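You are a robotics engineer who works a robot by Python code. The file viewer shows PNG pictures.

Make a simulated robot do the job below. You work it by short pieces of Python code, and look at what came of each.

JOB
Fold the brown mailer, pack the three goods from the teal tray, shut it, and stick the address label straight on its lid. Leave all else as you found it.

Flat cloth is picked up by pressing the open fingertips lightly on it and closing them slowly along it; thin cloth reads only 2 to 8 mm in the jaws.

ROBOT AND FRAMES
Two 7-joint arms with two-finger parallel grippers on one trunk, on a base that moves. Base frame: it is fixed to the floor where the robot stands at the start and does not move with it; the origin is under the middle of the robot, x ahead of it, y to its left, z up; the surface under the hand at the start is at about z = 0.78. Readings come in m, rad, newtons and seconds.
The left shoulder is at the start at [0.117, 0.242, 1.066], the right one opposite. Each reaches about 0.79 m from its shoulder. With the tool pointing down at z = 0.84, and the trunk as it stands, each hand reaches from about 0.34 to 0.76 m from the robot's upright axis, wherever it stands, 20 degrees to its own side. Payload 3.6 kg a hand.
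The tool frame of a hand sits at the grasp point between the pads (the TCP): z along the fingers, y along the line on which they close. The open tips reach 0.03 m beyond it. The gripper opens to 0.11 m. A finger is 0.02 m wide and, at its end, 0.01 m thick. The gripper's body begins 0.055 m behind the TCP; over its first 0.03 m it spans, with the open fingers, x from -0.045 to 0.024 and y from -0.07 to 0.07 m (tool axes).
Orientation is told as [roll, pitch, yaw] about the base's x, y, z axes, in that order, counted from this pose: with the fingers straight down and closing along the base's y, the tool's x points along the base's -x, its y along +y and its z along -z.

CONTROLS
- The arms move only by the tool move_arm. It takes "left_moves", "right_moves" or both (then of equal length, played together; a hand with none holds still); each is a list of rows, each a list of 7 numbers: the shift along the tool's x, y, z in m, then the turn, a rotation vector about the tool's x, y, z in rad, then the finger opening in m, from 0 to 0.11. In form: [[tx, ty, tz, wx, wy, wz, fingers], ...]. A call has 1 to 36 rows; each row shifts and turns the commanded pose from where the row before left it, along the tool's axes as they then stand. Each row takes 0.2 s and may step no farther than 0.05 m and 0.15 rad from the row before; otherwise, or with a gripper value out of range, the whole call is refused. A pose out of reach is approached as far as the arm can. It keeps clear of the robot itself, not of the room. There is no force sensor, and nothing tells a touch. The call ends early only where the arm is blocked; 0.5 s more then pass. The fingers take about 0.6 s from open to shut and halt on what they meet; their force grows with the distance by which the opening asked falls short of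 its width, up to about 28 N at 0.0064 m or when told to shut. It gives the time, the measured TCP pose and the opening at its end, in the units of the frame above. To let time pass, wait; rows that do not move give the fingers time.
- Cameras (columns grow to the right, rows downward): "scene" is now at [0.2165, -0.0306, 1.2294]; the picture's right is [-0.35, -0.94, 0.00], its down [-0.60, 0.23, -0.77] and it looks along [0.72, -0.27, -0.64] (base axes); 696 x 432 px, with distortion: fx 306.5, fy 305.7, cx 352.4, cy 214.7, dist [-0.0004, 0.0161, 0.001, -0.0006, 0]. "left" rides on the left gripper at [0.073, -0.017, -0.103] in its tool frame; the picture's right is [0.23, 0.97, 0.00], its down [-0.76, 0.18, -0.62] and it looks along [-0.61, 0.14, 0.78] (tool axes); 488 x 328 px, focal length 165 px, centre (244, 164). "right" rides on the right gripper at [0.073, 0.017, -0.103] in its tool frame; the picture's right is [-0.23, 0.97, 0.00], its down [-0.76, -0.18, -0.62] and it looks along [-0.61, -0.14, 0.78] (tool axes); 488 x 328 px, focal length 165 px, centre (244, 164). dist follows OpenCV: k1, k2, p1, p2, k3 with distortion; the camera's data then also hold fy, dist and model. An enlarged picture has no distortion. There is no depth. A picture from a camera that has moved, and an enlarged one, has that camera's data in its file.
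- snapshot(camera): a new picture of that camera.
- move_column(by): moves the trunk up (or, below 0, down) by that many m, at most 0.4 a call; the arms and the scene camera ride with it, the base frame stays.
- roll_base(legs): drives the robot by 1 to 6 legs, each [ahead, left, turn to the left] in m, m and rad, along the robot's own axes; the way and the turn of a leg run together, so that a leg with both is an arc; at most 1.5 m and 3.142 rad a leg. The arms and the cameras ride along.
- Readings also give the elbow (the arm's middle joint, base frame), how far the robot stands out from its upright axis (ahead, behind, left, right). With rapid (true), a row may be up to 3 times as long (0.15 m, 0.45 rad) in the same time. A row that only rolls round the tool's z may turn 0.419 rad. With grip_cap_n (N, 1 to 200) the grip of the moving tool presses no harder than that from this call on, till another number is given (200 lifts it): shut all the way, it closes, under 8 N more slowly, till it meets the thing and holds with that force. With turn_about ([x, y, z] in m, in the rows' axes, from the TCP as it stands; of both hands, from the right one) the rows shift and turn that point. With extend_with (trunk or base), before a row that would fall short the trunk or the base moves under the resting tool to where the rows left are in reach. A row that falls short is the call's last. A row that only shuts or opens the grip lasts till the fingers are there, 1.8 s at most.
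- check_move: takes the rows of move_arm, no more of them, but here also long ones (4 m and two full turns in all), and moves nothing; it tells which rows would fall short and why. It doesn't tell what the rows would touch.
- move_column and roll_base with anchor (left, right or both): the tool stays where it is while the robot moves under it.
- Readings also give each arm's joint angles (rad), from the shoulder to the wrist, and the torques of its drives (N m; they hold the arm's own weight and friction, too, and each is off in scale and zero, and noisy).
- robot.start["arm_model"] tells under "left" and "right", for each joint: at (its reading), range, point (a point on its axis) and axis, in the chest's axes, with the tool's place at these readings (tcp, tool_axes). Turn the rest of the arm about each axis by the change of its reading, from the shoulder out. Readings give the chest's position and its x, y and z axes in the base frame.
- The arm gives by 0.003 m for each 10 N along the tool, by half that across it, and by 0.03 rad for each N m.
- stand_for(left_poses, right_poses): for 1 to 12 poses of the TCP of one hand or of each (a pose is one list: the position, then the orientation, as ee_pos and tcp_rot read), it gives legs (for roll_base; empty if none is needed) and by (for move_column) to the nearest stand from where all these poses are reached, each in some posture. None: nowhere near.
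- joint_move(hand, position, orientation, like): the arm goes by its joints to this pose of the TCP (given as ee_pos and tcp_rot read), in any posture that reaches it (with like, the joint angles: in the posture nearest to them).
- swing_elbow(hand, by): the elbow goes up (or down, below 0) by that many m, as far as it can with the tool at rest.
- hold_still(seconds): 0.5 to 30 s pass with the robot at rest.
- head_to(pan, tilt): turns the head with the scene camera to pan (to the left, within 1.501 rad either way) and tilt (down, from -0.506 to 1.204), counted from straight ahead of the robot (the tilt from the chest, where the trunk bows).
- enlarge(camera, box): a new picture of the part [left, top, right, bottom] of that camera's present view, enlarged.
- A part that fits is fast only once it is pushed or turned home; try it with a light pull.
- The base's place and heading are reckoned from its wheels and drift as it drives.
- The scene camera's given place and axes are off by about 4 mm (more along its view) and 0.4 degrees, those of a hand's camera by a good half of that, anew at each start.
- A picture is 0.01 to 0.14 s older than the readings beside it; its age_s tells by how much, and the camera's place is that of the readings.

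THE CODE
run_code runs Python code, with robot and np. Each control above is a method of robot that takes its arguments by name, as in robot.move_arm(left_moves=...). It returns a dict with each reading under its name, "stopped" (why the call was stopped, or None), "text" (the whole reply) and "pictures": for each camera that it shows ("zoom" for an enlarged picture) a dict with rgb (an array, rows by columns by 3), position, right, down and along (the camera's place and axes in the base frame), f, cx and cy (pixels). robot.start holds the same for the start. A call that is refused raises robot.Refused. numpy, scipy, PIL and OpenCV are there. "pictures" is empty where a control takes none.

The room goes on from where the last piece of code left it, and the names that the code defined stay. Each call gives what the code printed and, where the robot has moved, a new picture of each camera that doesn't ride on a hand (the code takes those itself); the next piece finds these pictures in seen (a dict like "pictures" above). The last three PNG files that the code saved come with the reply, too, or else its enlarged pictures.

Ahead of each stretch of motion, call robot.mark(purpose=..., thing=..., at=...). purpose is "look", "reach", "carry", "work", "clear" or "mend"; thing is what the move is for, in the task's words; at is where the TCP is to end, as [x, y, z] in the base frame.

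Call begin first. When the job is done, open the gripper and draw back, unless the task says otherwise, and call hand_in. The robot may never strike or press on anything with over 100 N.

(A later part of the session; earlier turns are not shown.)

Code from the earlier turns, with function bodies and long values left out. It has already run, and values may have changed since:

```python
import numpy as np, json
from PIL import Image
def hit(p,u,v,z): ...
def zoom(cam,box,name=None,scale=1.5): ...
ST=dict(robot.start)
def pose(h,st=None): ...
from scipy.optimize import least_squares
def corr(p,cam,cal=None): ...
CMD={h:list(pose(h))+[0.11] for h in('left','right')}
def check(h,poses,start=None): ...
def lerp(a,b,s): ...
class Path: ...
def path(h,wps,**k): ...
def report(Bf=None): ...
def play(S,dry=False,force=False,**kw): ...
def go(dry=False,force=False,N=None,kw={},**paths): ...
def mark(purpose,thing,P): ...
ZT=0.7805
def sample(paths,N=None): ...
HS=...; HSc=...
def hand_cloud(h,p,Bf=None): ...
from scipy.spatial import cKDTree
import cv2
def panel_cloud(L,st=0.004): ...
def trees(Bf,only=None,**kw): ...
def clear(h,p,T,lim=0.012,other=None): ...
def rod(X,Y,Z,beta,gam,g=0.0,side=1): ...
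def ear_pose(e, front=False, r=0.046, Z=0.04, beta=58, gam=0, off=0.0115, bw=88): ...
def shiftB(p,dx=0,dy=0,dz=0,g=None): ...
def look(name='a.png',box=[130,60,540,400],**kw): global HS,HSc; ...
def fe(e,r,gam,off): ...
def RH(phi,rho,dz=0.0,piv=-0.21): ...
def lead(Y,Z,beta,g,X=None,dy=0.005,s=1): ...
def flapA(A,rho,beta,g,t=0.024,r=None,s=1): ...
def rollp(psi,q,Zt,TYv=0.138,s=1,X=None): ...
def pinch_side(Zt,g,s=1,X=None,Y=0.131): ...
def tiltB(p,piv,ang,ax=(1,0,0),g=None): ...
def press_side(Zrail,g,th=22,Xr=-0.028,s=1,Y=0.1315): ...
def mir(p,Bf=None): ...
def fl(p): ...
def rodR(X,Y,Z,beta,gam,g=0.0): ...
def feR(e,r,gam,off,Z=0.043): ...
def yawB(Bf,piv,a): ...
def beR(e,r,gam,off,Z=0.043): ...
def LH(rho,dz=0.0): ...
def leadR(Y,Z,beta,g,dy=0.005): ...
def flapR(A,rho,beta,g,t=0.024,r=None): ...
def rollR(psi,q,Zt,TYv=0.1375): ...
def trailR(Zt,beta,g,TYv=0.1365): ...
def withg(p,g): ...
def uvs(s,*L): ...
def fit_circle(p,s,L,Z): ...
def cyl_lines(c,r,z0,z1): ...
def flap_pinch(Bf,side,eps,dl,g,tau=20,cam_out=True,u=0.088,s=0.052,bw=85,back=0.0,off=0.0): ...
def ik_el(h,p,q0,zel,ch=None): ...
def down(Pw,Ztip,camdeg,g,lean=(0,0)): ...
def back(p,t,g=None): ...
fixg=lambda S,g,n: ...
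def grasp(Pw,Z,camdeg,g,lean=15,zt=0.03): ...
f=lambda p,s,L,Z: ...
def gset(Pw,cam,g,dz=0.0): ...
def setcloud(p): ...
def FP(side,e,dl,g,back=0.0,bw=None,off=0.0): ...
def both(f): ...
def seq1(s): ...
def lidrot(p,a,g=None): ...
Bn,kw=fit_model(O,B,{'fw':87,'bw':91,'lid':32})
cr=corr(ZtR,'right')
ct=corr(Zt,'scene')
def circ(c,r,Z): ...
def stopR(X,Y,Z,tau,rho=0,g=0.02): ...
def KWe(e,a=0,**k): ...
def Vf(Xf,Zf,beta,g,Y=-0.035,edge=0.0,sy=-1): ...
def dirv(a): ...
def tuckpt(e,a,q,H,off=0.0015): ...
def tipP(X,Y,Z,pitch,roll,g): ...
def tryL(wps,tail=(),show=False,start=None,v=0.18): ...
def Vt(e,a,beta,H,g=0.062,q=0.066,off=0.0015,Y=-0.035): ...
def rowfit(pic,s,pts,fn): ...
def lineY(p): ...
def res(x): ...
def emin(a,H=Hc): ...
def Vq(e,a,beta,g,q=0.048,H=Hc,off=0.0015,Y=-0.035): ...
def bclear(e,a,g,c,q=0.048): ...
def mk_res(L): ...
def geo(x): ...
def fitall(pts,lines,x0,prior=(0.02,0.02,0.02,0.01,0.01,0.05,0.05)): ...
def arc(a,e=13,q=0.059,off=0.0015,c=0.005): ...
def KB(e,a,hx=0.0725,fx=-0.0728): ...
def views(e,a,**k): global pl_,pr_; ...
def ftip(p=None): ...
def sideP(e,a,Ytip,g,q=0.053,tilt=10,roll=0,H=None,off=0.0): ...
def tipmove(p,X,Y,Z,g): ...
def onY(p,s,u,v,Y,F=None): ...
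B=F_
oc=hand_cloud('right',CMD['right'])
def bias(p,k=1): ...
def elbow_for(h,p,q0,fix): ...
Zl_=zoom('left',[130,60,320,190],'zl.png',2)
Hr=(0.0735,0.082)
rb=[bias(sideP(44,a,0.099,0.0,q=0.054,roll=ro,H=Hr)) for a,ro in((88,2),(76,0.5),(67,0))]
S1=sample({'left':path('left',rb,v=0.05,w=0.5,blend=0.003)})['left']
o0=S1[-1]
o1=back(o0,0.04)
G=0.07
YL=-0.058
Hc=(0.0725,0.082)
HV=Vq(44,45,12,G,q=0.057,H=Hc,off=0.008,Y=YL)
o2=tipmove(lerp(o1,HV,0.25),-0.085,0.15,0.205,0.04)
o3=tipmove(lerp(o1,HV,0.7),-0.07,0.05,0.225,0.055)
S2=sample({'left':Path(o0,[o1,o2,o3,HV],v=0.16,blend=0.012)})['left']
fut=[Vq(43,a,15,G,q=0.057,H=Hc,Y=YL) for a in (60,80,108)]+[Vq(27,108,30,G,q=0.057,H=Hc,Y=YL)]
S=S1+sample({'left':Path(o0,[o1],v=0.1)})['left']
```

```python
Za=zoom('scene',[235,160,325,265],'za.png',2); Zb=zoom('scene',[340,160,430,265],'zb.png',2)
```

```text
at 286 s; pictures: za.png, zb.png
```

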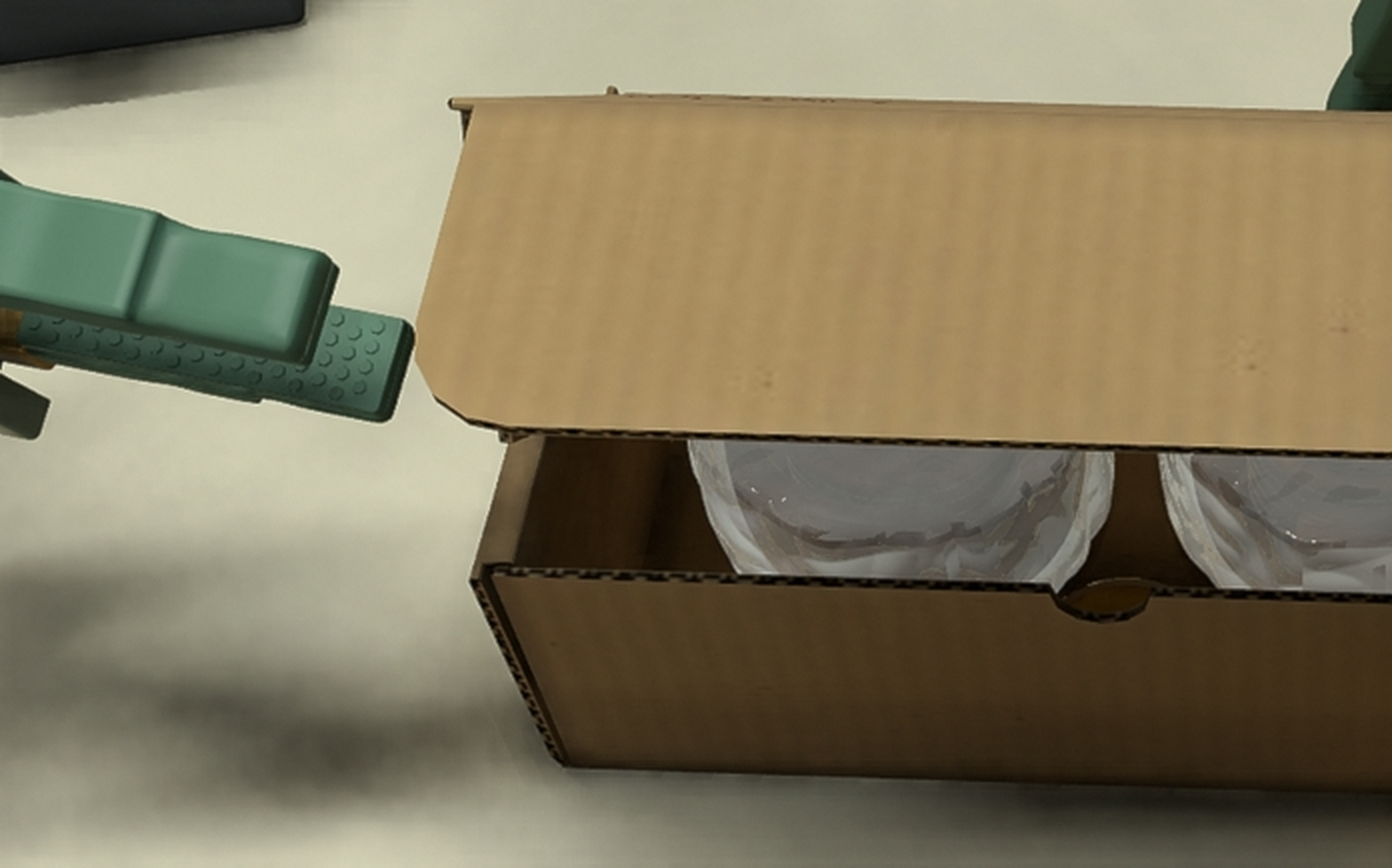

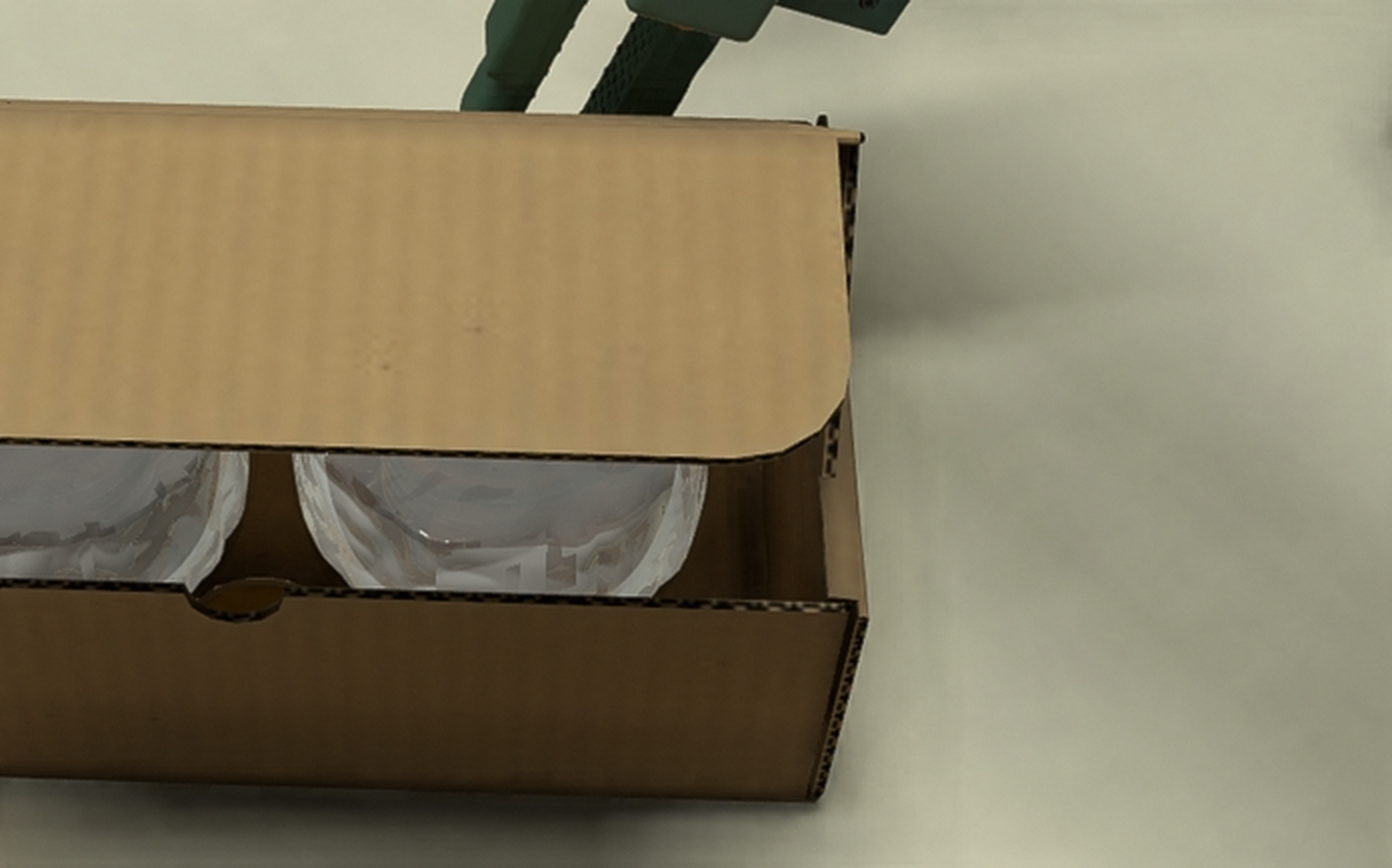

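```python
ca,cb=corr(Za,'scene'),corr(Zb,'scene')
pts=[(ca,2,'C',0.125,449,99),(cb,2,'C',-0.125,864,133),(cb,2,'SF',-0.137,868,617),(ca,2,'SF',0.137,470,579),(cb,2,'SB',-0.137,825,115),(ca,2,'SB',0.137,610,87),(cb,2,'BF',-0.137,820,800),(ca,2,'BF',0.137,562,765)]
lines=[(ca,2,'T',[(530,426),(1380,449)]),(cb,2,'T',[(720,456)]),(cb,2,'H',[(790,121)]),(ca,2,'H',[(630,93)]),(cb,2,'FI',[(835,601),(400,588)]),(ca,2,'FI',[(520,567),(1000,581)]),(cb,2,'FO',[(835,611),(400,598)]),(ca,2,'FO',[(520,577),(1000,591)]),(ca,2,'BW',[(600,767),(1300,789)])]
X_=fitall(pts,lines,np.array([0,0,0,44,52,72,-73.]))
F_,P_=geo(X_)
P,R=pose('right'); print('R faces',[np.round(F_.inv(P+R@np.array([-0.01,y,0.01]))*1000,1).tolist() for y in(-0.02,0.02)])
```

```text
{'dx': 0.3, 'dy': 0.5, 'yaw': -0.2, 'e': 44.5, 'a': 48.9, 'hx': 70.9, 'fx': -71.9} [0.2, -0.0, 0.3, 0.0, 0.1, -0.6, 0.5, -0.5, 0.4, -1.2, -0.5, -1.5, -0.0, 0.6, -0.8, 0.7, 0.1, -0.2, 0.0, 0.0, -0.1, 0.1, 0.1, 0.3, 0.2, -0.3, -0.3, -0.0, -0.1, -0.9, -0.9]
R faces [[74.0, -51.0, 82.7], [75.5, -88.5, 68.9]]
at 286 s; pictures: none, as the robot has not moved
```

```python
B=F_; oc=hand_cloud('right',CMD['right'])
G=0.072; YL=-0.048; Q=0.058
def Vp(e,a,b,dl,hx=0.0725,q=None):
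    """front pad edge on the tuck; dl: extra travel (m) toward the hinge for the arms' give"""
    p=tuckpt(e,a,q or Q,(hx,0.082)); u=np.array([hx,0.082])-p; u/=np.linalg.norm(u); n=-dirv(90-e+a); w=(u+n)/np.linalg.norm(u+n)
    p=p+w*dl+np.array([0.001,0.0008]); return Vf(p[0],p[1],b,G,YL)
HV=shiftB(Vp(44.5,49,3,0,hx=0.0709),0,0,0.008)
push=[Vp(44.5,49,3,0,hx=0.0709),Vp(40,52,8,0.0008,hx=0.0712),Vp(37,58,14,0.0018,hx=0.0718),Vp(36,68,20,0.0026),Vp(36,80,23,0.0034),Vp(36,94,24,0.0042),Vp(36,109,24,0.005)]
ins=[Vp(30,109,28,0.005),Vp(25,109,32,0.005)]
o1=tuple(CMD['left'])
o2=tipmove(lerp(o1,HV,0.22),-0.085,0.165,0.218,0.04)
o3=tipmove(lerp(o1,HV,0.72),-0.065,0.05,0.232,0.058)
S2=sample({'left':Path(o1,[o2,o3,shiftB(HV,0,0.004,0.012),HV],v=0.16,blend=0.012)})['left']
Tq=trees(B,only=('lid','tuck','dL','outL'),**KB(44.5,49,hx=0.0709))
print([clear('left',p,Tq,0.02,oc).split('|')[1] for p in S2])
print(len(S2),check('left',S2+push+ins))
for p in push+ins: print(ftip(p), min((round(cKDTree(v).query(w)[0].min()*1000),k,j) for k,v in oc.items() for j,w in hand_cloud('left',p).items()))
```

```text
[' ', ' ', ' ', ' ', ' ', ' ', ' ', ' ', ' f--tuck 19', ' f--tuck 19', ' ', ' ', ' ', ' ', ' ', ' ', ' ', ' ', ' ', ' f+-lid 19, f+-tuck 18, f--tuck 12']
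20 every row is in reach
[-89.8 -48.  181.7] (30, 'box', 'body')
[-95.8 -48.  165.1] (31, 'box', 'body')
[-96.8 -48.  149.7] (38, 'box', 'body')
[-92.2 -48.  137.3] (44, 'box', 'body')
[-84.1 -48.  127.4] (41, 'box', 'body')
[-72.4 -48.  118.3] (31, 'box', 'body')
[-57.8 -48.  112. ] (17, 'box', 'body')
[-60.1 -48.   98.1] (26, 'box', 'body')
[-60.9 -48.   86.4] (35, 'box', 'body')
at 286 s; pictures: scene
```

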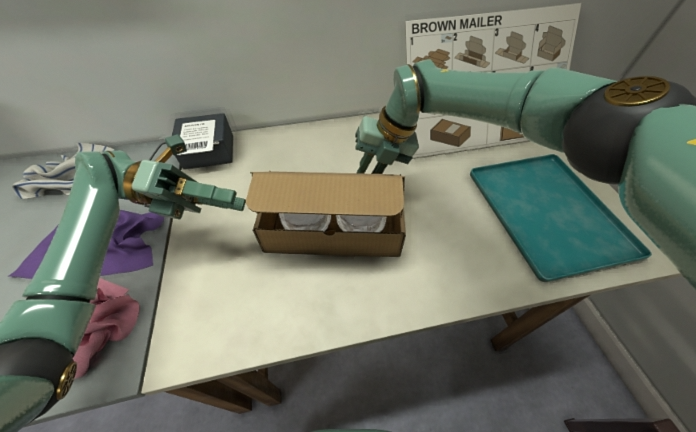

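```python
mark('reach','tuck flap of the mailer',HV[0])
r=play({'left':S2})
if r and not r['stopped']:
    mark('work','tuck flap of the mailer',push[4][0])
    r=go(left=path('left',push[:5],v=0.04,w=0.3,blend=0.003)); report(B); print(ftip())
    views(36,80,hx=0.0725,fx=-0.0719)
```

```text
20 rows, t= 290.4
left tcp [ 54.1 -43.8 220.8] err mm [-0.6 -1.2 -0.8] mrad [ 7. -6.  5.] g 0.072 q [ 1.59  0.14 -1.32  1.55  2.16 -2.24  0.57] elb [0.02 0.24 0.35]
right tcp [ 184.9 -100.7   85.1] err mm [-0.   1.8 -3.1] mrad [3. 1. 0.] g 0.0198 q [ 1.66  0.13 -1.97  0.82 -1.34  1.21  0.19] elb [-0.09 -0.26  0.36]
9 rows, t= 292.6
left tcp [ 46.3 -41.5 168.5] err mm [-1.4 -0.7 -0.5] mrad [ 5. -1.  8.] g 0.0724 q [ 1.42  0.19 -1.39  1.84  1.65 -2.17  0.67] elb [0.01 0.26 0.3 ]
right tcp [ 184.8 -100.9   85.4] err mm [-0.1  1.6 -2.8] mrad [ 3. -1.  0.] g 0.0198 q [ 1.66  0.13 -1.97  0.83 -1.34  1.21  0.19] elb [-0.09 -0.26  0.36]
left tcp [-63.8 -49.  168.5] err mm [-1.2 -1.  -0.5] mrad [5. 0. 8.] g 0.0724 q [ 1.42  0.19 -1.39  1.84  1.65 -2.17  0.67] elb [-0.17  0.23  0.3 ]
right tcp [ 85.  -73.   85.4] err mm [-0.5  1.5 -2.8] mrad [3. 0. 0.] g 0.0198 q [ 1.66  0.13 -1.97  0.83 -1.34  1.21  0.19] elb [-0.14 -0.29  0.36]
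[-85.5 -49.  126.8]
at 293 s; pictures: scene, a.png, l.png, r.png
```

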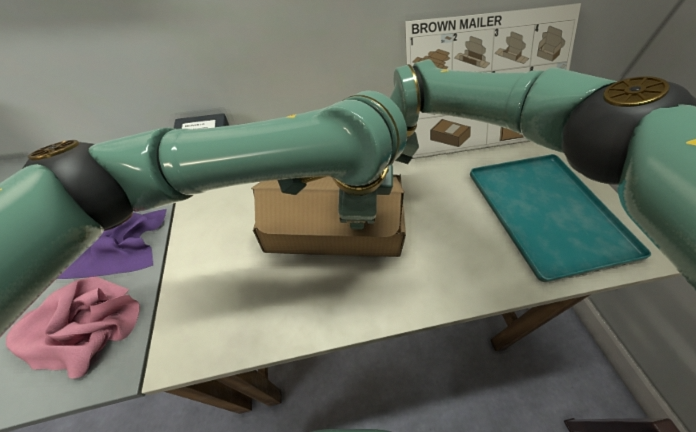

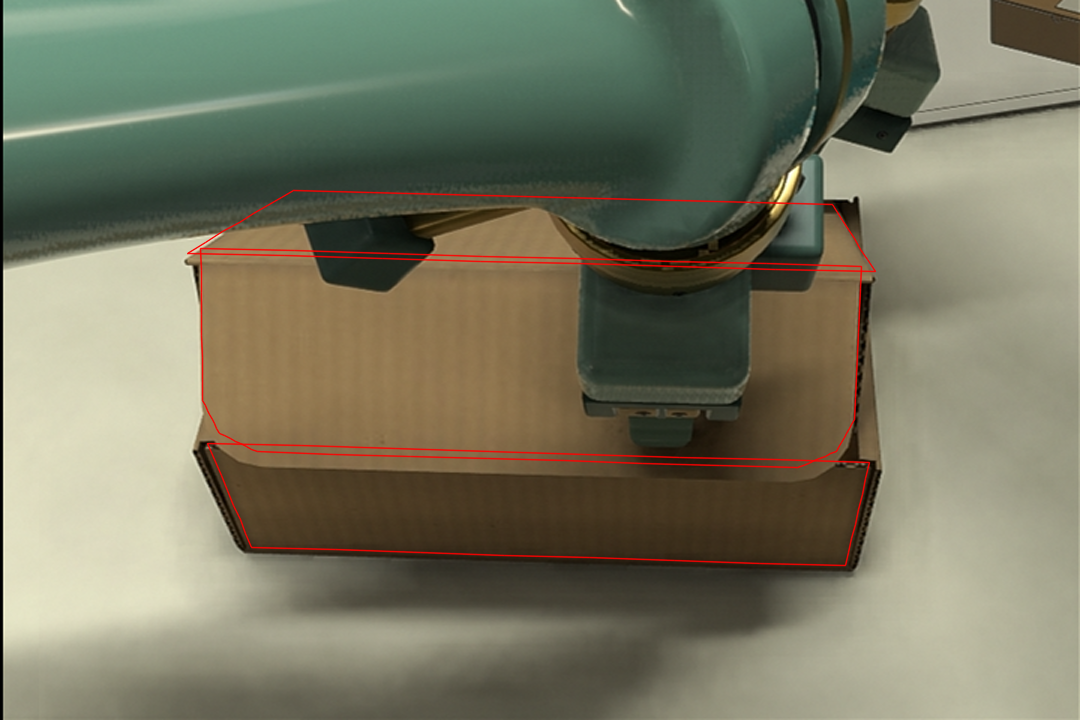

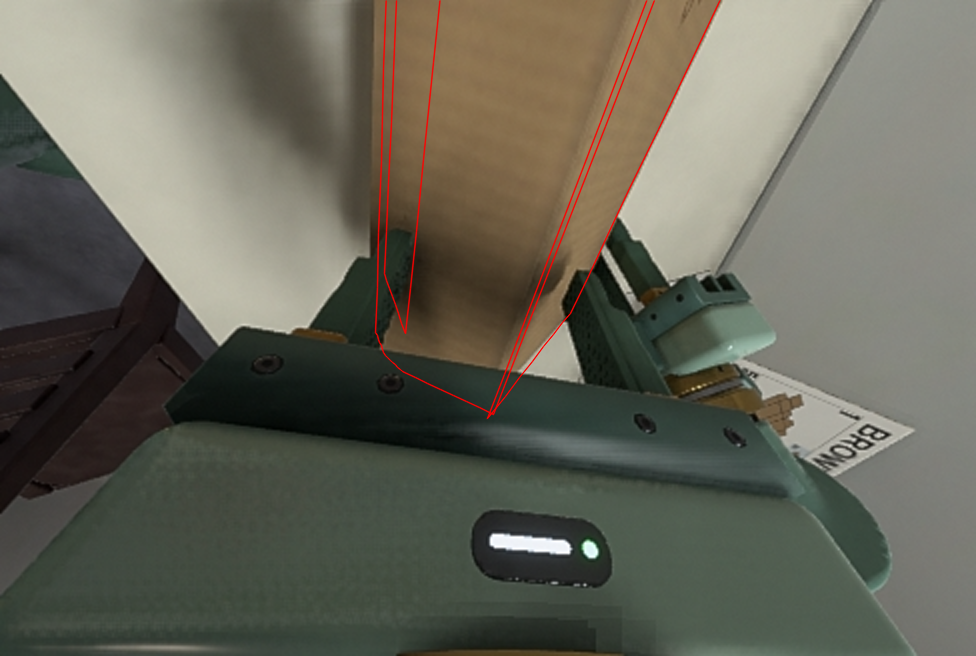

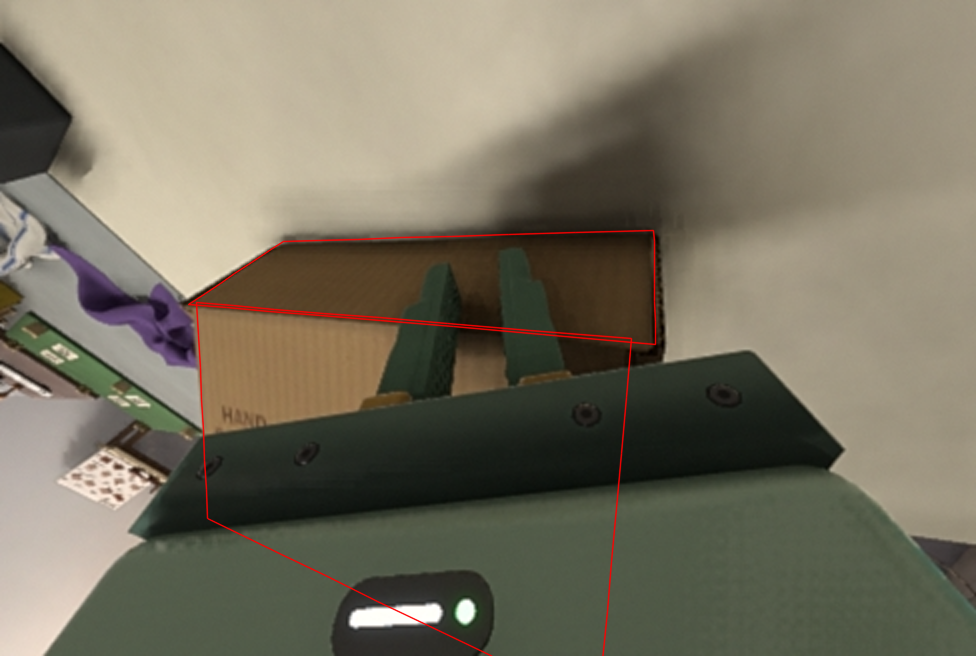

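```python
Q=0.054
wp=[Vp(35.5,94,24,0.0032),Vp(35.5,109,24,0.0038)]
mark('work','tuck flap of the mailer',wp[-1][0])
r=go(left=path('left',wp,v=0.035,w=0.3,blend=0.003)); report(B); print(ftip())
views(35.5,109,hx=0.0725,fx=-0.0719)
Zl_=zoom('left',[130,0,350,150],'zl.png',2)
Image.fromarray(cv2.resize(HS['rgb'],None,fx=1.8,fy=1.8,interpolation=cv2.INTER_CUBIC)).save('r.png')
```

```text
6 rows, t= 294.2
left tcp [ 69.5 -46.9 156.8] err mm [-2.7  0.1 -0.2] mrad [7. 2. 4.] g 0.0727 q [ 1.38  0.18 -1.37  1.74  1.56 -2.1   0.55] elb [0.01 0.26 0.29]
right tcp [ 185.3 -101.    85.6] err mm [ 0.3  1.5 -2.6] mrad [ 3. -1. -2.] g 0.0198 q [ 1.66  0.13 -1.97  0.83 -1.34  1.2   0.19] elb [-0.09 -0.26  0.36]
left tcp [-40.  -48.6 156.8] err mm [-2.7 -0.6 -0.2] mrad [6. 4. 4.] g 0.0727 q [ 1.38  0.18 -1.37  1.74  1.56 -2.1   0.55] elb [-0.17  0.23  0.29]
right tcp [ 85.4 -72.9  85.6] err mm [-0.1  1.6 -2.6] mrad [ 3.  0. -2.] g 0.0198 q [ 1.66  0.13 -1.97  0.83 -1.34  1.2   0.19] elb [-0.14 -0.29  0.36]
[-61.2 -48.4 114.7]
at 294 s; pictures: scene, l.png, zl.png, r.png
```

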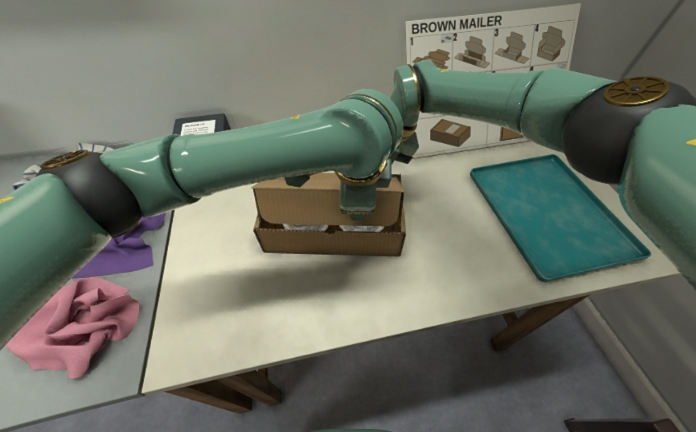

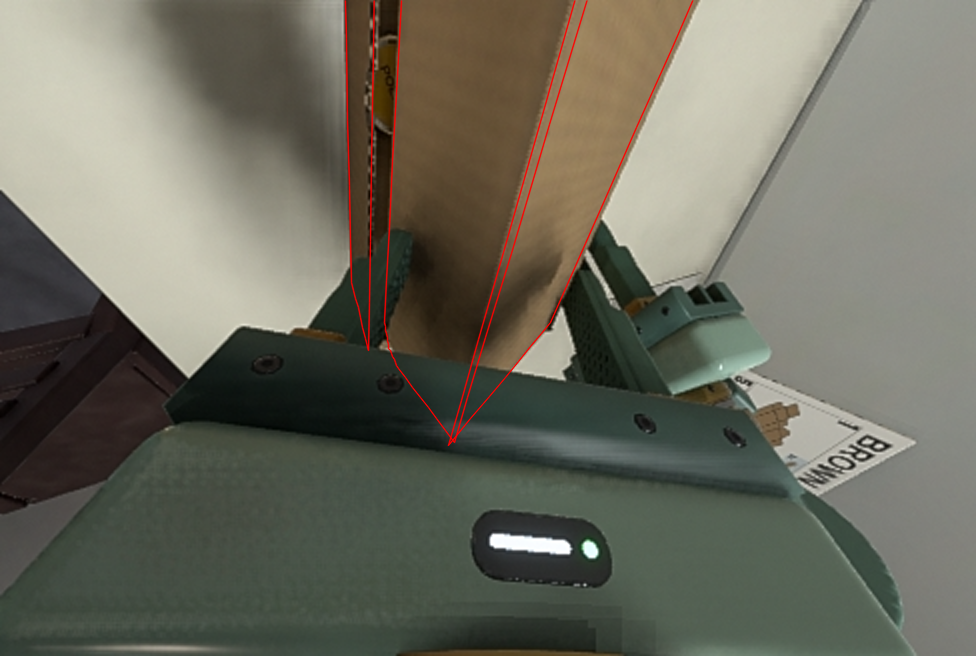

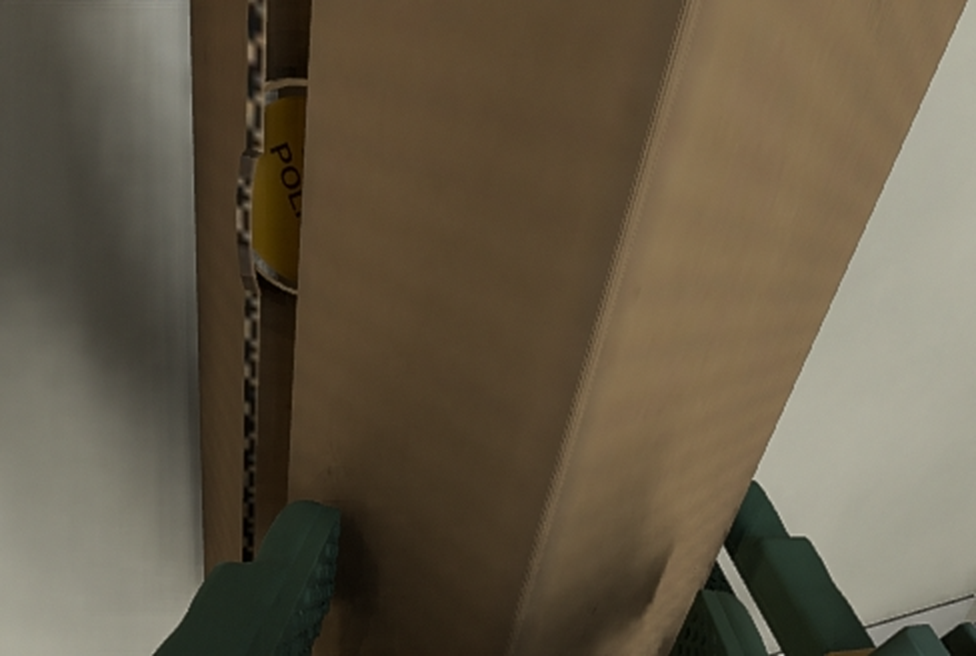

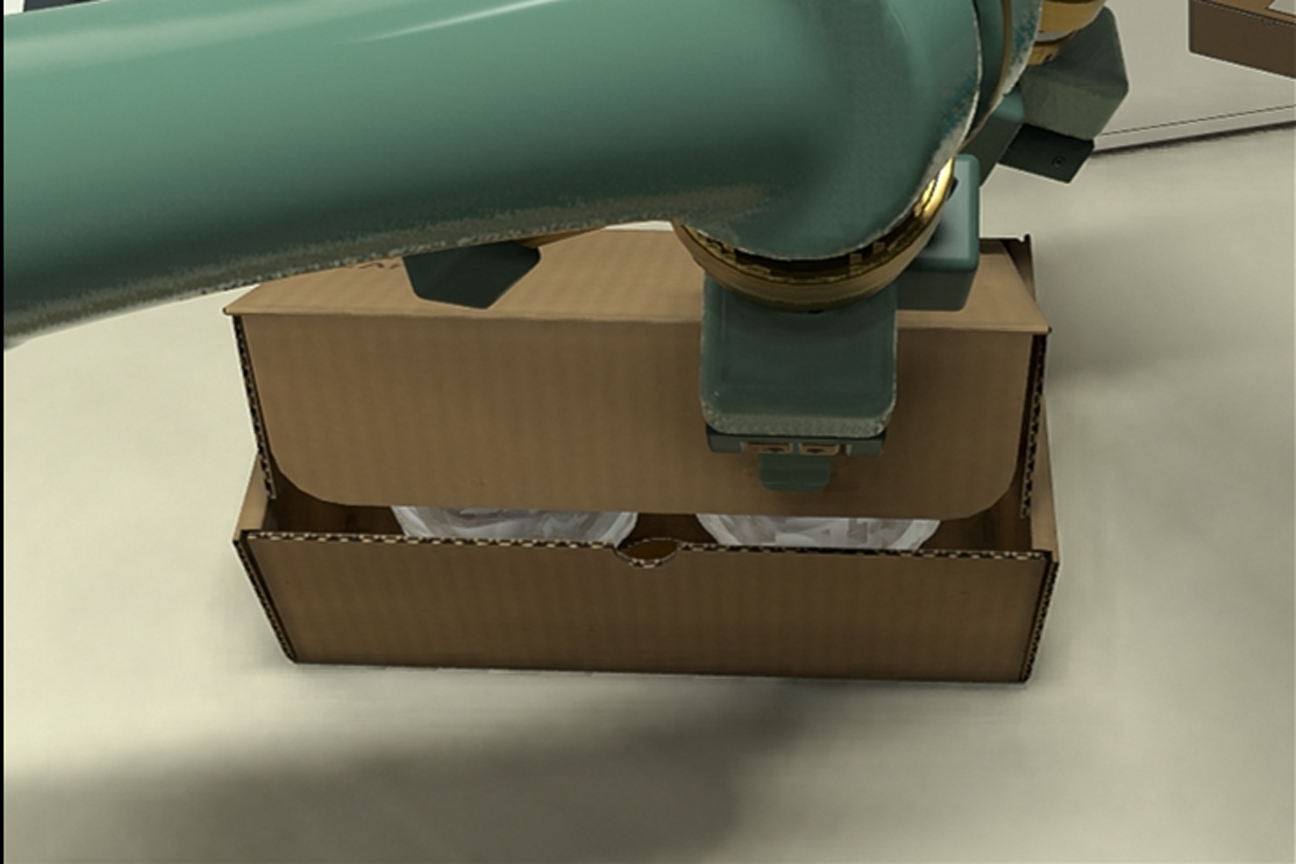

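```python
def line2(*obs):
    """(X,Z) of a line along Y seen in two pictures"""
    def res(x): return np.concatenate([np.array(rowfit(p,s,L,lineY(x)))*np.linalg.norm(B.inv(p['position'])[[0,2]]-x)*1000 for p,s,L in obs])
    s=least_squares(res,[-0.07,0.09],x_scale=0.01); return s.x
for nm,pc in(('raw',Zl_),('corr',corr(Zl_,'left'))):
    Tt=line2((HSc,1.8,[(400,505),(900,517)]),(pc,2,[(311,0),(289,490)]))
    Wt=line2((HSc,1.8,[(400,536),(900,548)]),(pc,2,[(268,0),(256,520)]))
    Cc=line2((HSc,1.8,[(400,314),(950,327)]),(pc,2,[(690,0),(520,620)]))
    H=np.array([0.0725,0.082])
    print(nm,'tip',np.round(Tt*1000,1),'wall',np.round(Wt*1000,1),'crease',np.round(Cc*1000,1),'r tip',round(np.linalg.norm(Tt-H)*1000,1),'r wall',round(np.linalg.norm(Wt-H)*1000,1))
    Pp=np.array([B.inv(hit(pc,u,v,ZT+0.021))[:2] for u,v in uvs(2,(266,84),(290,78),(305,79),(257,266),(275,286),(297,294))])
    s=least_squares(lambda c:np.linalg.norm(Pp-c,axis=1)-0.0212,[-0.045,0]); print('  tin',np.round(s.x*1000,1),np.round(s.fun*1000,1),'wall foot',f(pc,2,[(190,0),(203,560)],0.0))
```

```text
raw tip [-64.8  90.3] wall [-69.2  78.5] crease [-45.2 163.3] r tip 137.5 r wall 141.7
  tin [-50.3   3.7] [ 0.   0.6  0.9 -0.8  1.   1.2] wall foot [[-73.2, 33.7], [-73.3, -110.6]]
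corr tip [-70.   97.7] wall [-74.2  85.9] crease [-55.3 174.5] r tip 143.3 r wall 146.7
  tin [-54.5   0.2] [ 0.   0.7  1.  -0.8  1.1  1.4] wall foot [[-77.4, 30.3], [-77.3, -114.8]]
at 294 s; pictures: none, as the robot has not moved
```

```python
Zt2=zoom('scene',[300,208,370,252],'zt.png',2)
Zl2=zoom('left',[165,10,225,75],'zl.png',2)
```

```text
at 294 s; pictures: zt.png, zl.png
```

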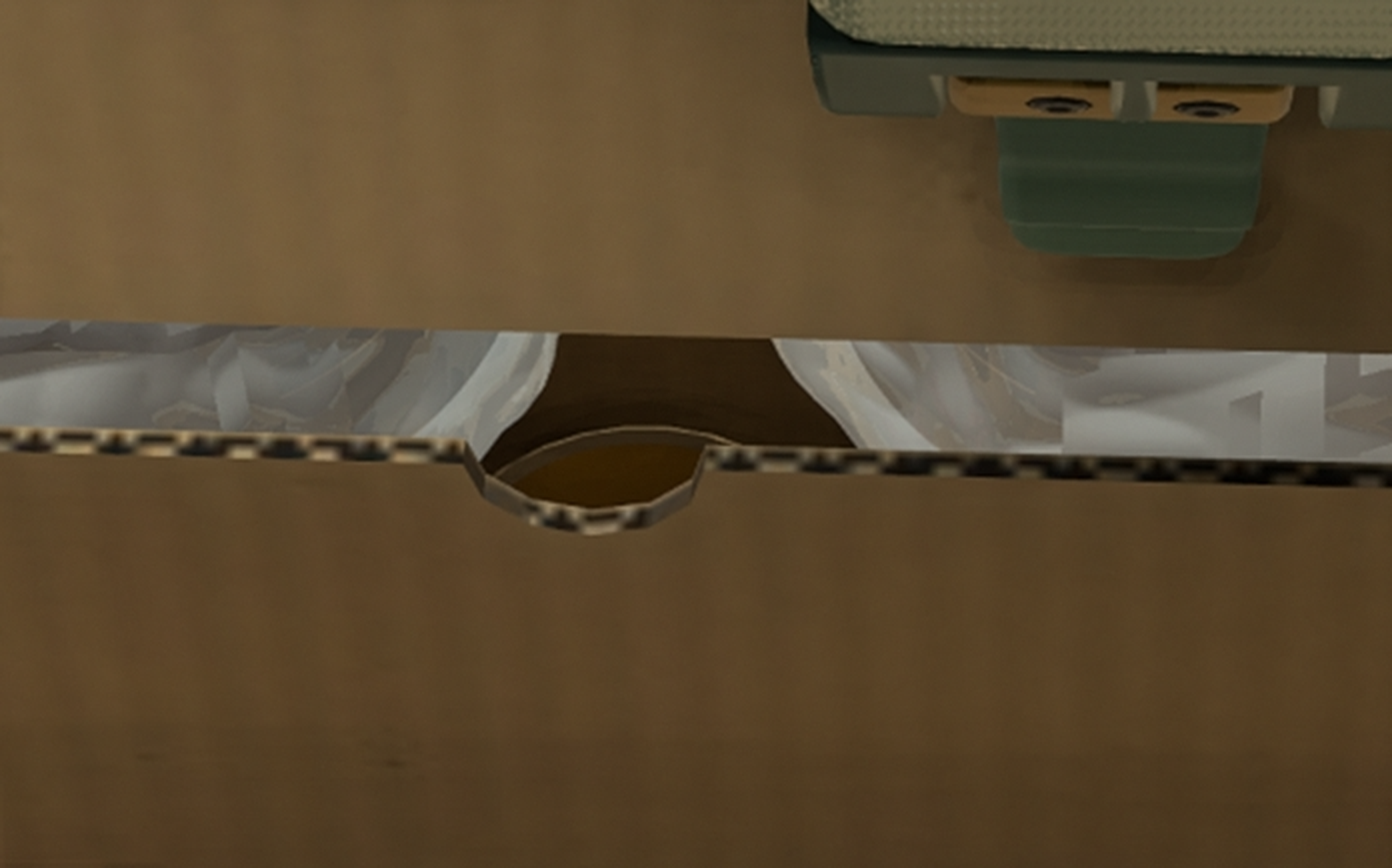

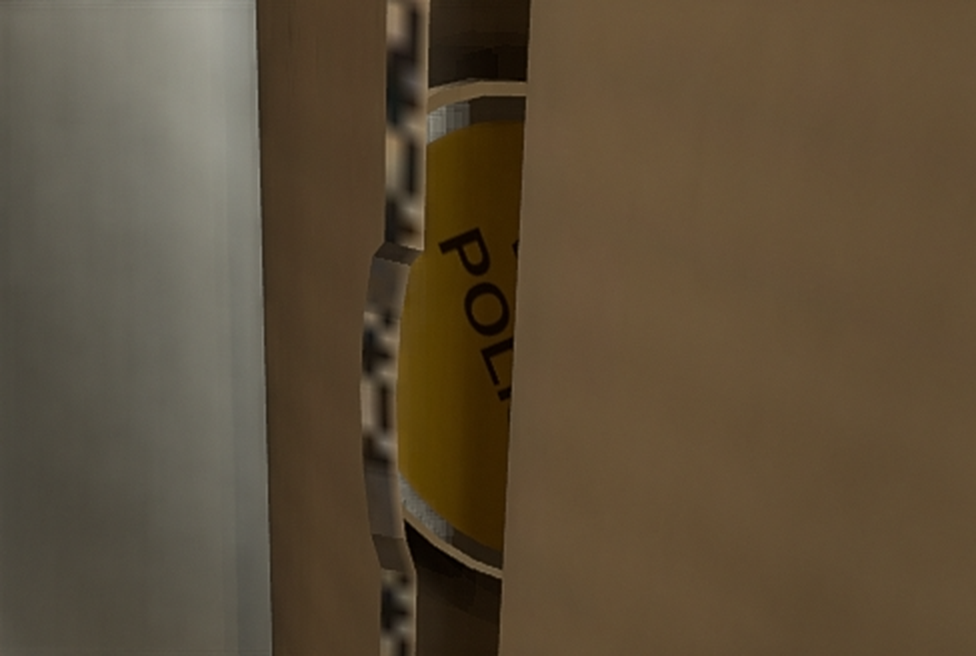

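```python
def rim(F,obs,x0,fix={}):
    def res(x):
        x=np.array(x); 
        for i,v in fix.items(): x[i]=v
        r=[]
        for p,s,L in obs:
            Pp=np.array([F.inv(hit(p,u,v,ZT+x[2]/1000))[:2]*1000 for u,v in uvs(s,*L)]); r+=list(np.linalg.norm(Pp-x[:2],axis=1)-x[3])
        return np.array(r)
    s=least_squares(res,x0); x=s.x.copy()
    for i,v in fix.items(): x[i]=v
    print(np.round(x,1),np.round(s.fun,1).tolist()); return x
A_r=(cr,2,[(417,435),(470,372),(539,440),(485,508),(435,485),(520,392)]); A_s=(ct,2,[(480,553),(540,505),(600,483),(655,477),(720,487),(780,517),(820,558)])
N_s=(corr(Zt2,'scene'),2,[(486,472),(530,448),(580,431),(640,426),(700,433),(740,445)]); NL=[(429,89),(475,78),(526,81),(404,521),(450,558),(500,580)]
print('then'); x=rim(Bn,[A_r,A_s],[-45,0,21,21])
for Z,r_ in((x[2],x[3]),(21,21.2),(24,21)):
    print('Z',Z); rim(Bn,[A_s],[-45,0,21,21],{2:Z,3:r_}); rim(B,[N_s],[-45,0,21,21],{2:Z,3:r_}); rim(B,[(Zl2,2,NL)],[-45,0,21,21],{2:Z}); rim(B,[(corr(Zl2,'left'),2,NL)],[-45,0,21,21],{2:Z})
print('wall foot now (scene)',f(HSc,1.8,[(400,665),(900,678)],0.0),' left raw',f(Zl2,2,[(255,0),(272,650)],0.0))
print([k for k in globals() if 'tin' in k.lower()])
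```

```text
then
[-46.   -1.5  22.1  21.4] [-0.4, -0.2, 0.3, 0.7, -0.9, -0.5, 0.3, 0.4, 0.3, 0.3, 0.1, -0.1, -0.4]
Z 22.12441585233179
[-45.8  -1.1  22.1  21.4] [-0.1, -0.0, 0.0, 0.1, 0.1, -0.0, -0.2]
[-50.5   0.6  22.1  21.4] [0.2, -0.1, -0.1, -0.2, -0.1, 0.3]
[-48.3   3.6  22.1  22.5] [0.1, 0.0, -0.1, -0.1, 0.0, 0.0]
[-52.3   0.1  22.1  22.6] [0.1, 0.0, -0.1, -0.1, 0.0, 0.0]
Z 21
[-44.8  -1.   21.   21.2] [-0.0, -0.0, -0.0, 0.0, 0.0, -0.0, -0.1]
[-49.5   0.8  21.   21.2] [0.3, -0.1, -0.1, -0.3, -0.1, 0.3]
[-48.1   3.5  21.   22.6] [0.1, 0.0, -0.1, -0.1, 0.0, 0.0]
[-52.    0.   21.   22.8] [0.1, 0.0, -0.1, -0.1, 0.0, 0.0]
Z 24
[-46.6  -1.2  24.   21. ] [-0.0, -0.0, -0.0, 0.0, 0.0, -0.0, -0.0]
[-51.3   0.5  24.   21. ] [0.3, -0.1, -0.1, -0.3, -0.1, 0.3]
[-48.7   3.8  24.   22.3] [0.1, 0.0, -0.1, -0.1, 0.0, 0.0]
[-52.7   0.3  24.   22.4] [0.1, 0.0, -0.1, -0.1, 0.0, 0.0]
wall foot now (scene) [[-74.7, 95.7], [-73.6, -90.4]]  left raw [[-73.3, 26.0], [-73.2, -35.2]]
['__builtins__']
at 294 s; pictures: none, as the robot has not moved
```

```python
def Vb(e,u,b,c=0.0,hx=0.0725,g=None,Y=None):
    """back finger's pad edge on the lid, u from the hinge, c above it"""
    p=np.array([hx,0.082])+u*dirv(180-e)+(0.0015+c)*dirv(90-e); return Vf(p[0],p[1],b,g or G,YL if Y is None else Y,sy=1)
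insA=[Vp(30,109,23,0.0038),Vp(25,109,22,0.0038)]
insB=[Vb(25,0.093,14,c=0.002),Vb(18,0.093,14,c=-0.0005),Vb(10.5,0.093,14,c=-0.001)]
def btip(p=None):
    P,R,g_=p or (*pose('left'),ST['left_gripper_width']); return np.round(B.inv(P+R@np.array([0,g_/2,0.03]))*1000,1)
for p in insA+insB: print(ftip(p),btip(p),min((round(cKDTree(v).query(w)[0].min()*1000),k,j) for k,v in oc.items() for j,w in hand_cloud('left',p).items()))
print(check('left',insA+insB))
for dx,dz in((0.03,-0.006),(0.05,-0.016),(0.06,-0.024)): print(dx,check('right',[shiftB(CMD['right'],dx,0,dz)])[:150])
```

```text
[-60.5 -48.  102.2] [  5.7 -48.  130.3] (16, 'box', 'body')
[-61.7 -48.   90.4] [  5.  -48.  117.4] (14, 'box', 'body')
[-80.2 -48.  107.1] [-10.3 -48.  124.5] (17, 'box', 'body')
[-85.5 -48.   94.3] [-15.6 -48.  111.7] (21, 'box', 'body')
[-88.7 -48.   82. ] [-18.9 -48.   99.4] (24, 'box', 'body')
every row is in reach
0.03 every row is in reach
0.05 right hand would fall short: row 1 (row 1: the arm is stretched; short by 0.022 m and 0.0 rad; the last pose is in reach with the trunk moved by -0.15
0.06 right hand would fall short: row 1 (row 1: the arm is stretched; short by 0.033 m and 0.0 rad; the last pose is in reach with the trunk moved by -0.15
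at 294 s; pictures: scene
```

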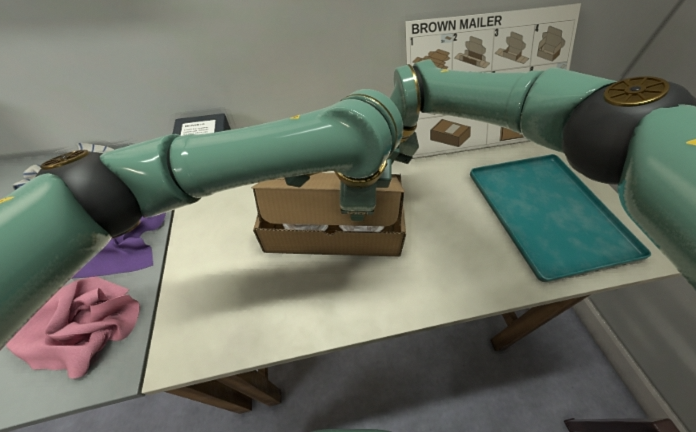

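```python
mark('work','lid of the brown mailer',insA[-1][0])
r=go(left=path('left',insA,v=0.03,w=0.3,blend=0.003)); report(B); print(ftip(),btip())
views(25,109,hx=0.0725,fx=-0.0719)
Image.fromarray(cv2.resize(HS['rgb'],None,fx=1.8,fy=1.8,interpolation=cv2.INTER_CUBIC)).save('a.png')
```

```text
6 rows, t= 295.9
left tcp [ 67.9 -47.1 132.1] err mm [-2.2 -0.7  0.4] mrad [ 5. -0. -2.] g 0.0727 q [ 1.34  0.18 -1.38  1.71  1.51 -2.06  0.5 ] elb [0.   0.26 0.27]
right tcp [ 185.3 -101.    85.6] err mm [ 0.3  1.5 -2.6] mrad [ 3. -1. -2.] g 0.0197 q [ 1.66  0.13 -1.97  0.83 -1.34  1.2   0.19] elb [-0.09 -0.26  0.36]
left tcp [-41.5 -49.2 132.1] err mm [-1.9 -1.2  0.4] mrad [ 5.  1. -2.] g 0.0727 q [ 1.34  0.18 -1.38  1.71  1.51 -2.06  0.5 ] elb [-0.18  0.23  0.27]
right tcp [ 85.4 -72.9  85.6] err mm [-0.1  1.6 -2.6] mrad [ 3.  0. -2.] g 0.0197 q [ 1.66  0.13 -1.97  0.83 -1.34  1.2   0.19] elb [-0.14 -0.29  0.36]
[-64.  -49.   90.7] [  3.4 -49.2 117.9]
at 296 s; pictures: scene, l.png, r.png, a.png
```

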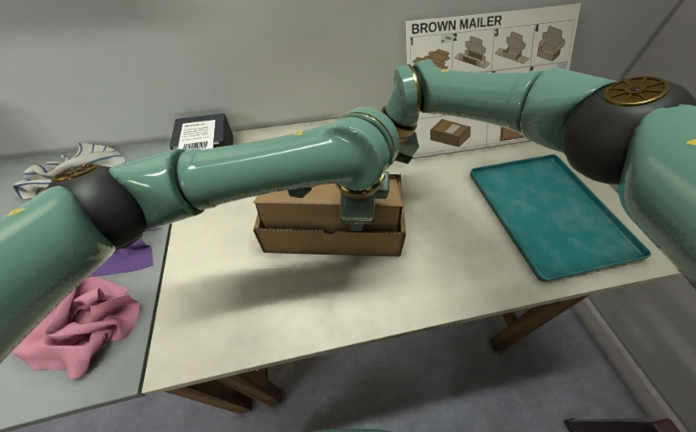

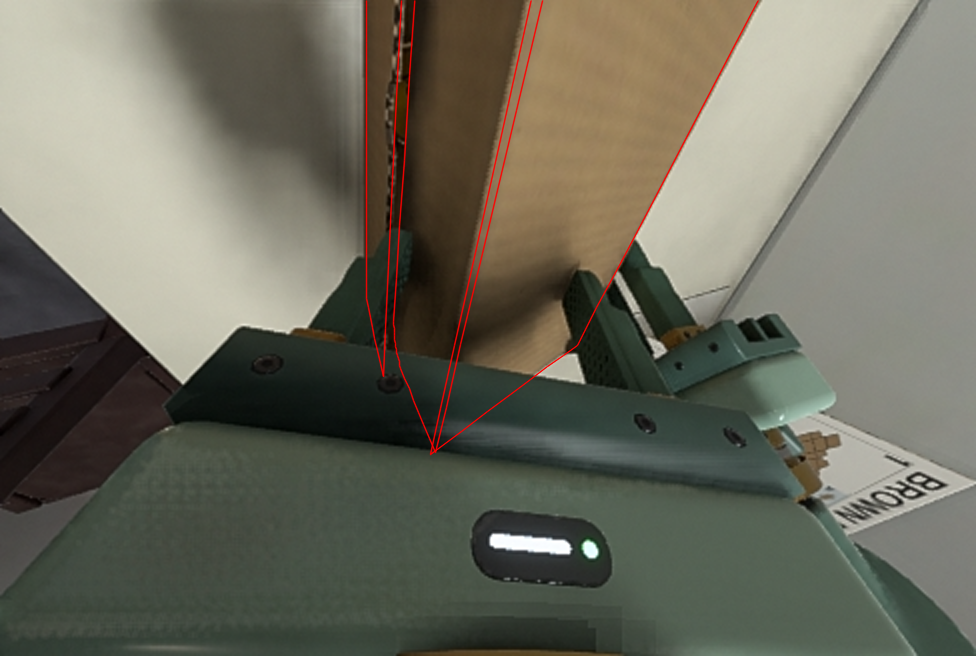

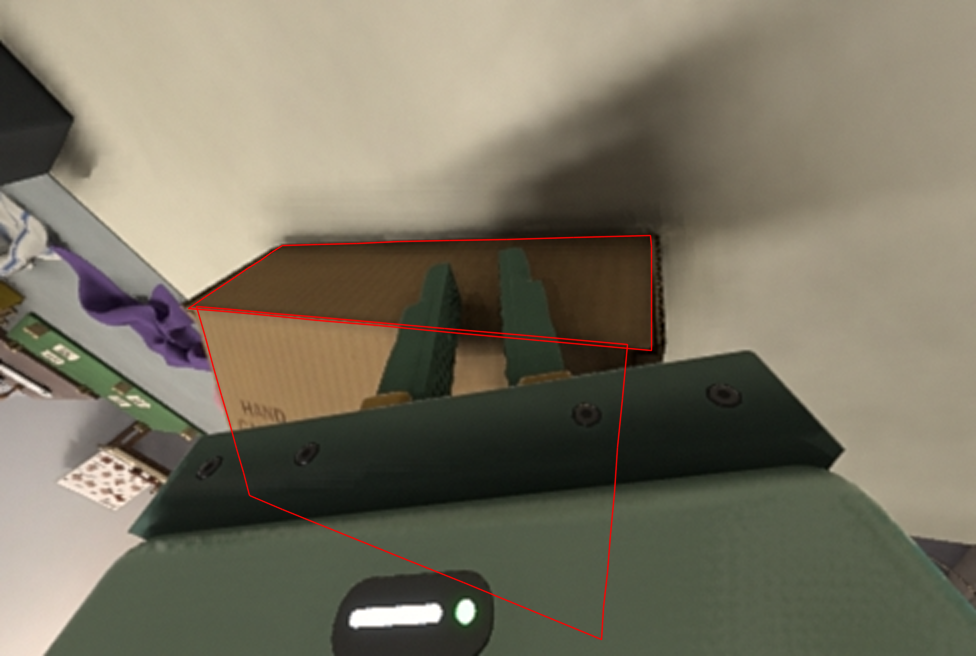

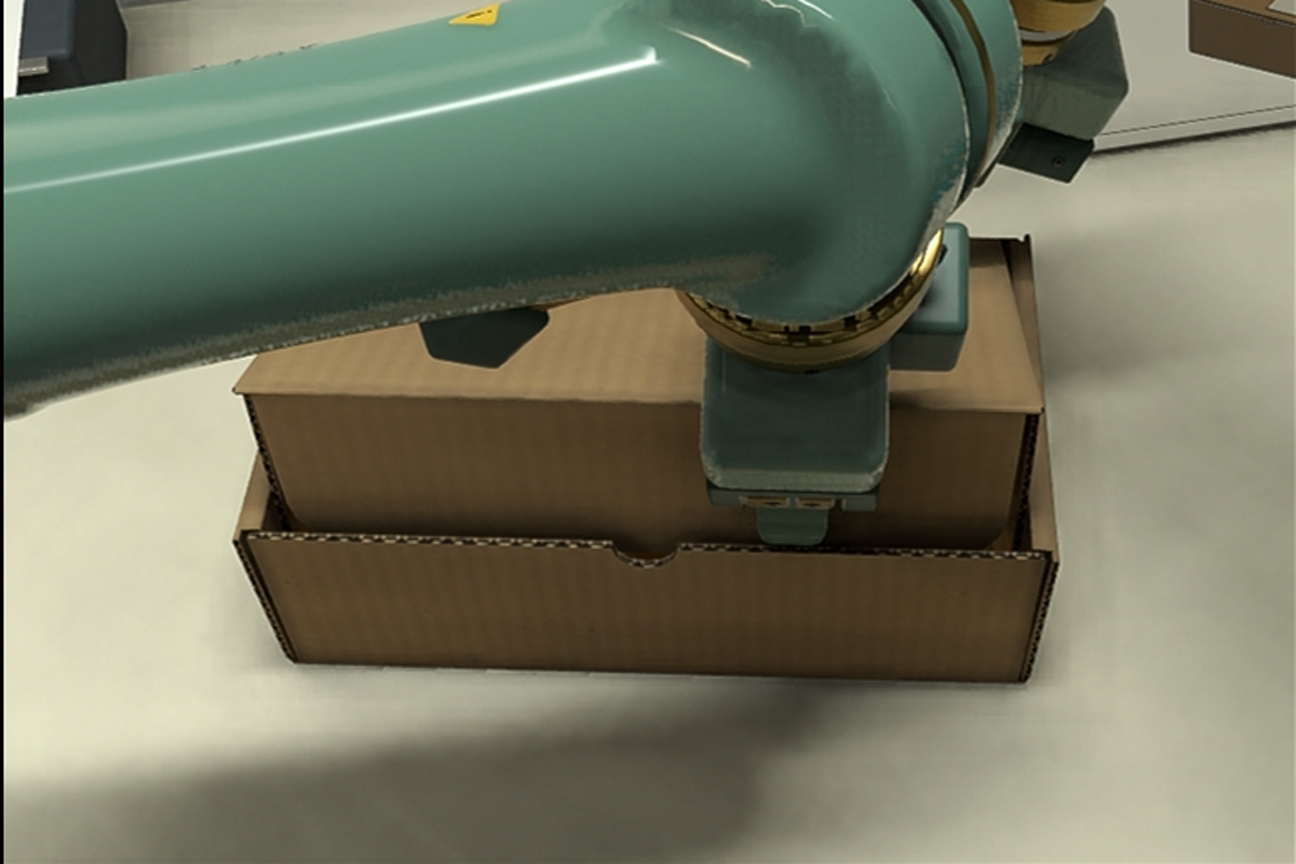

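```python
insB=[Vb(25,0.0855,23,c=0.001),Vb(24,0.093,15,c=0.0),Vb(18,0.093,14,c=-0.0005),Vb(11,0.093,14,c=-0.001)]
YS=-0.058
sq=[Vf(-0.084,0.068,36,G,YS),Vf(-0.067,0.067,38,G,YS)]
for p in insB+sq: print(ftip(p),btip(p))
mark('work','lid of the brown mailer',insB[-1][0])
r=go(left=path('left',insB,v=0.04,w=0.35,blend=0.003)); report(B); print(ftip(),btip())
views(11,100,hx=0.0725,fx=-0.073)
Image.fromarray(cv2.resize(HS['rgb'],None,fx=1.8,fy=1.8,interpolation=cv2.INTER_CUBIC)).save('a.png')
```

```text
[-70.2 -48.   92.3] [ -3.9 -48.  120.4]
[-81.4 -48.  102.6] [-11.8 -48.  121.2]
[-85.5 -48.   94.3] [-15.6 -48.  111.7]
[-88.6 -48.   82.8] [-18.7 -48.  100.2]
[-84. -58.  68.] [-25.8 -58.  110.3]
[-67. -58.  67.] [-10.3 -58.  111.3]
7 rows, t= 297.7
left tcp [ 47.9 -41.9 121.8] err mm [-1.5 -0.7  1.2] mrad [ -1. -13.   0.] g 0.0723 q [ 1.34  0.18 -1.38  1.7   1.64 -2.07  0.52] elb [0.   0.26 0.27]
right tcp [ 184.8 -100.7   85.2] err mm [-0.1  1.7 -3. ] mrad [3. 1. 0.] g 0.0198 q [ 1.66  0.13 -1.97  0.83 -1.34  1.21  0.19] elb [-0.09 -0.26  0.36]
left tcp [-62.2 -49.1 121.8] err mm [-1.3 -1.1  1.2] mrad [  2. -13.   0.] g 0.0723 q [ 1.34  0.18 -1.38  1.7   1.64 -2.07  0.52] elb [-0.18  0.23  0.27]
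right tcp [ 84.9 -72.8  85.2] err mm [-0.6  1.7 -3. ] mrad [3. 2. 0.] g 0.0198 q [ 1.66  0.13 -1.97  0.83 -1.34  1.21  0.19] elb [-0.14 -0.29  0.36]
[-89.5 -49.   83.6] [-19.6 -49.  102. ]
at 298 s; pictures: scene, l.png, r.png, a.png
```

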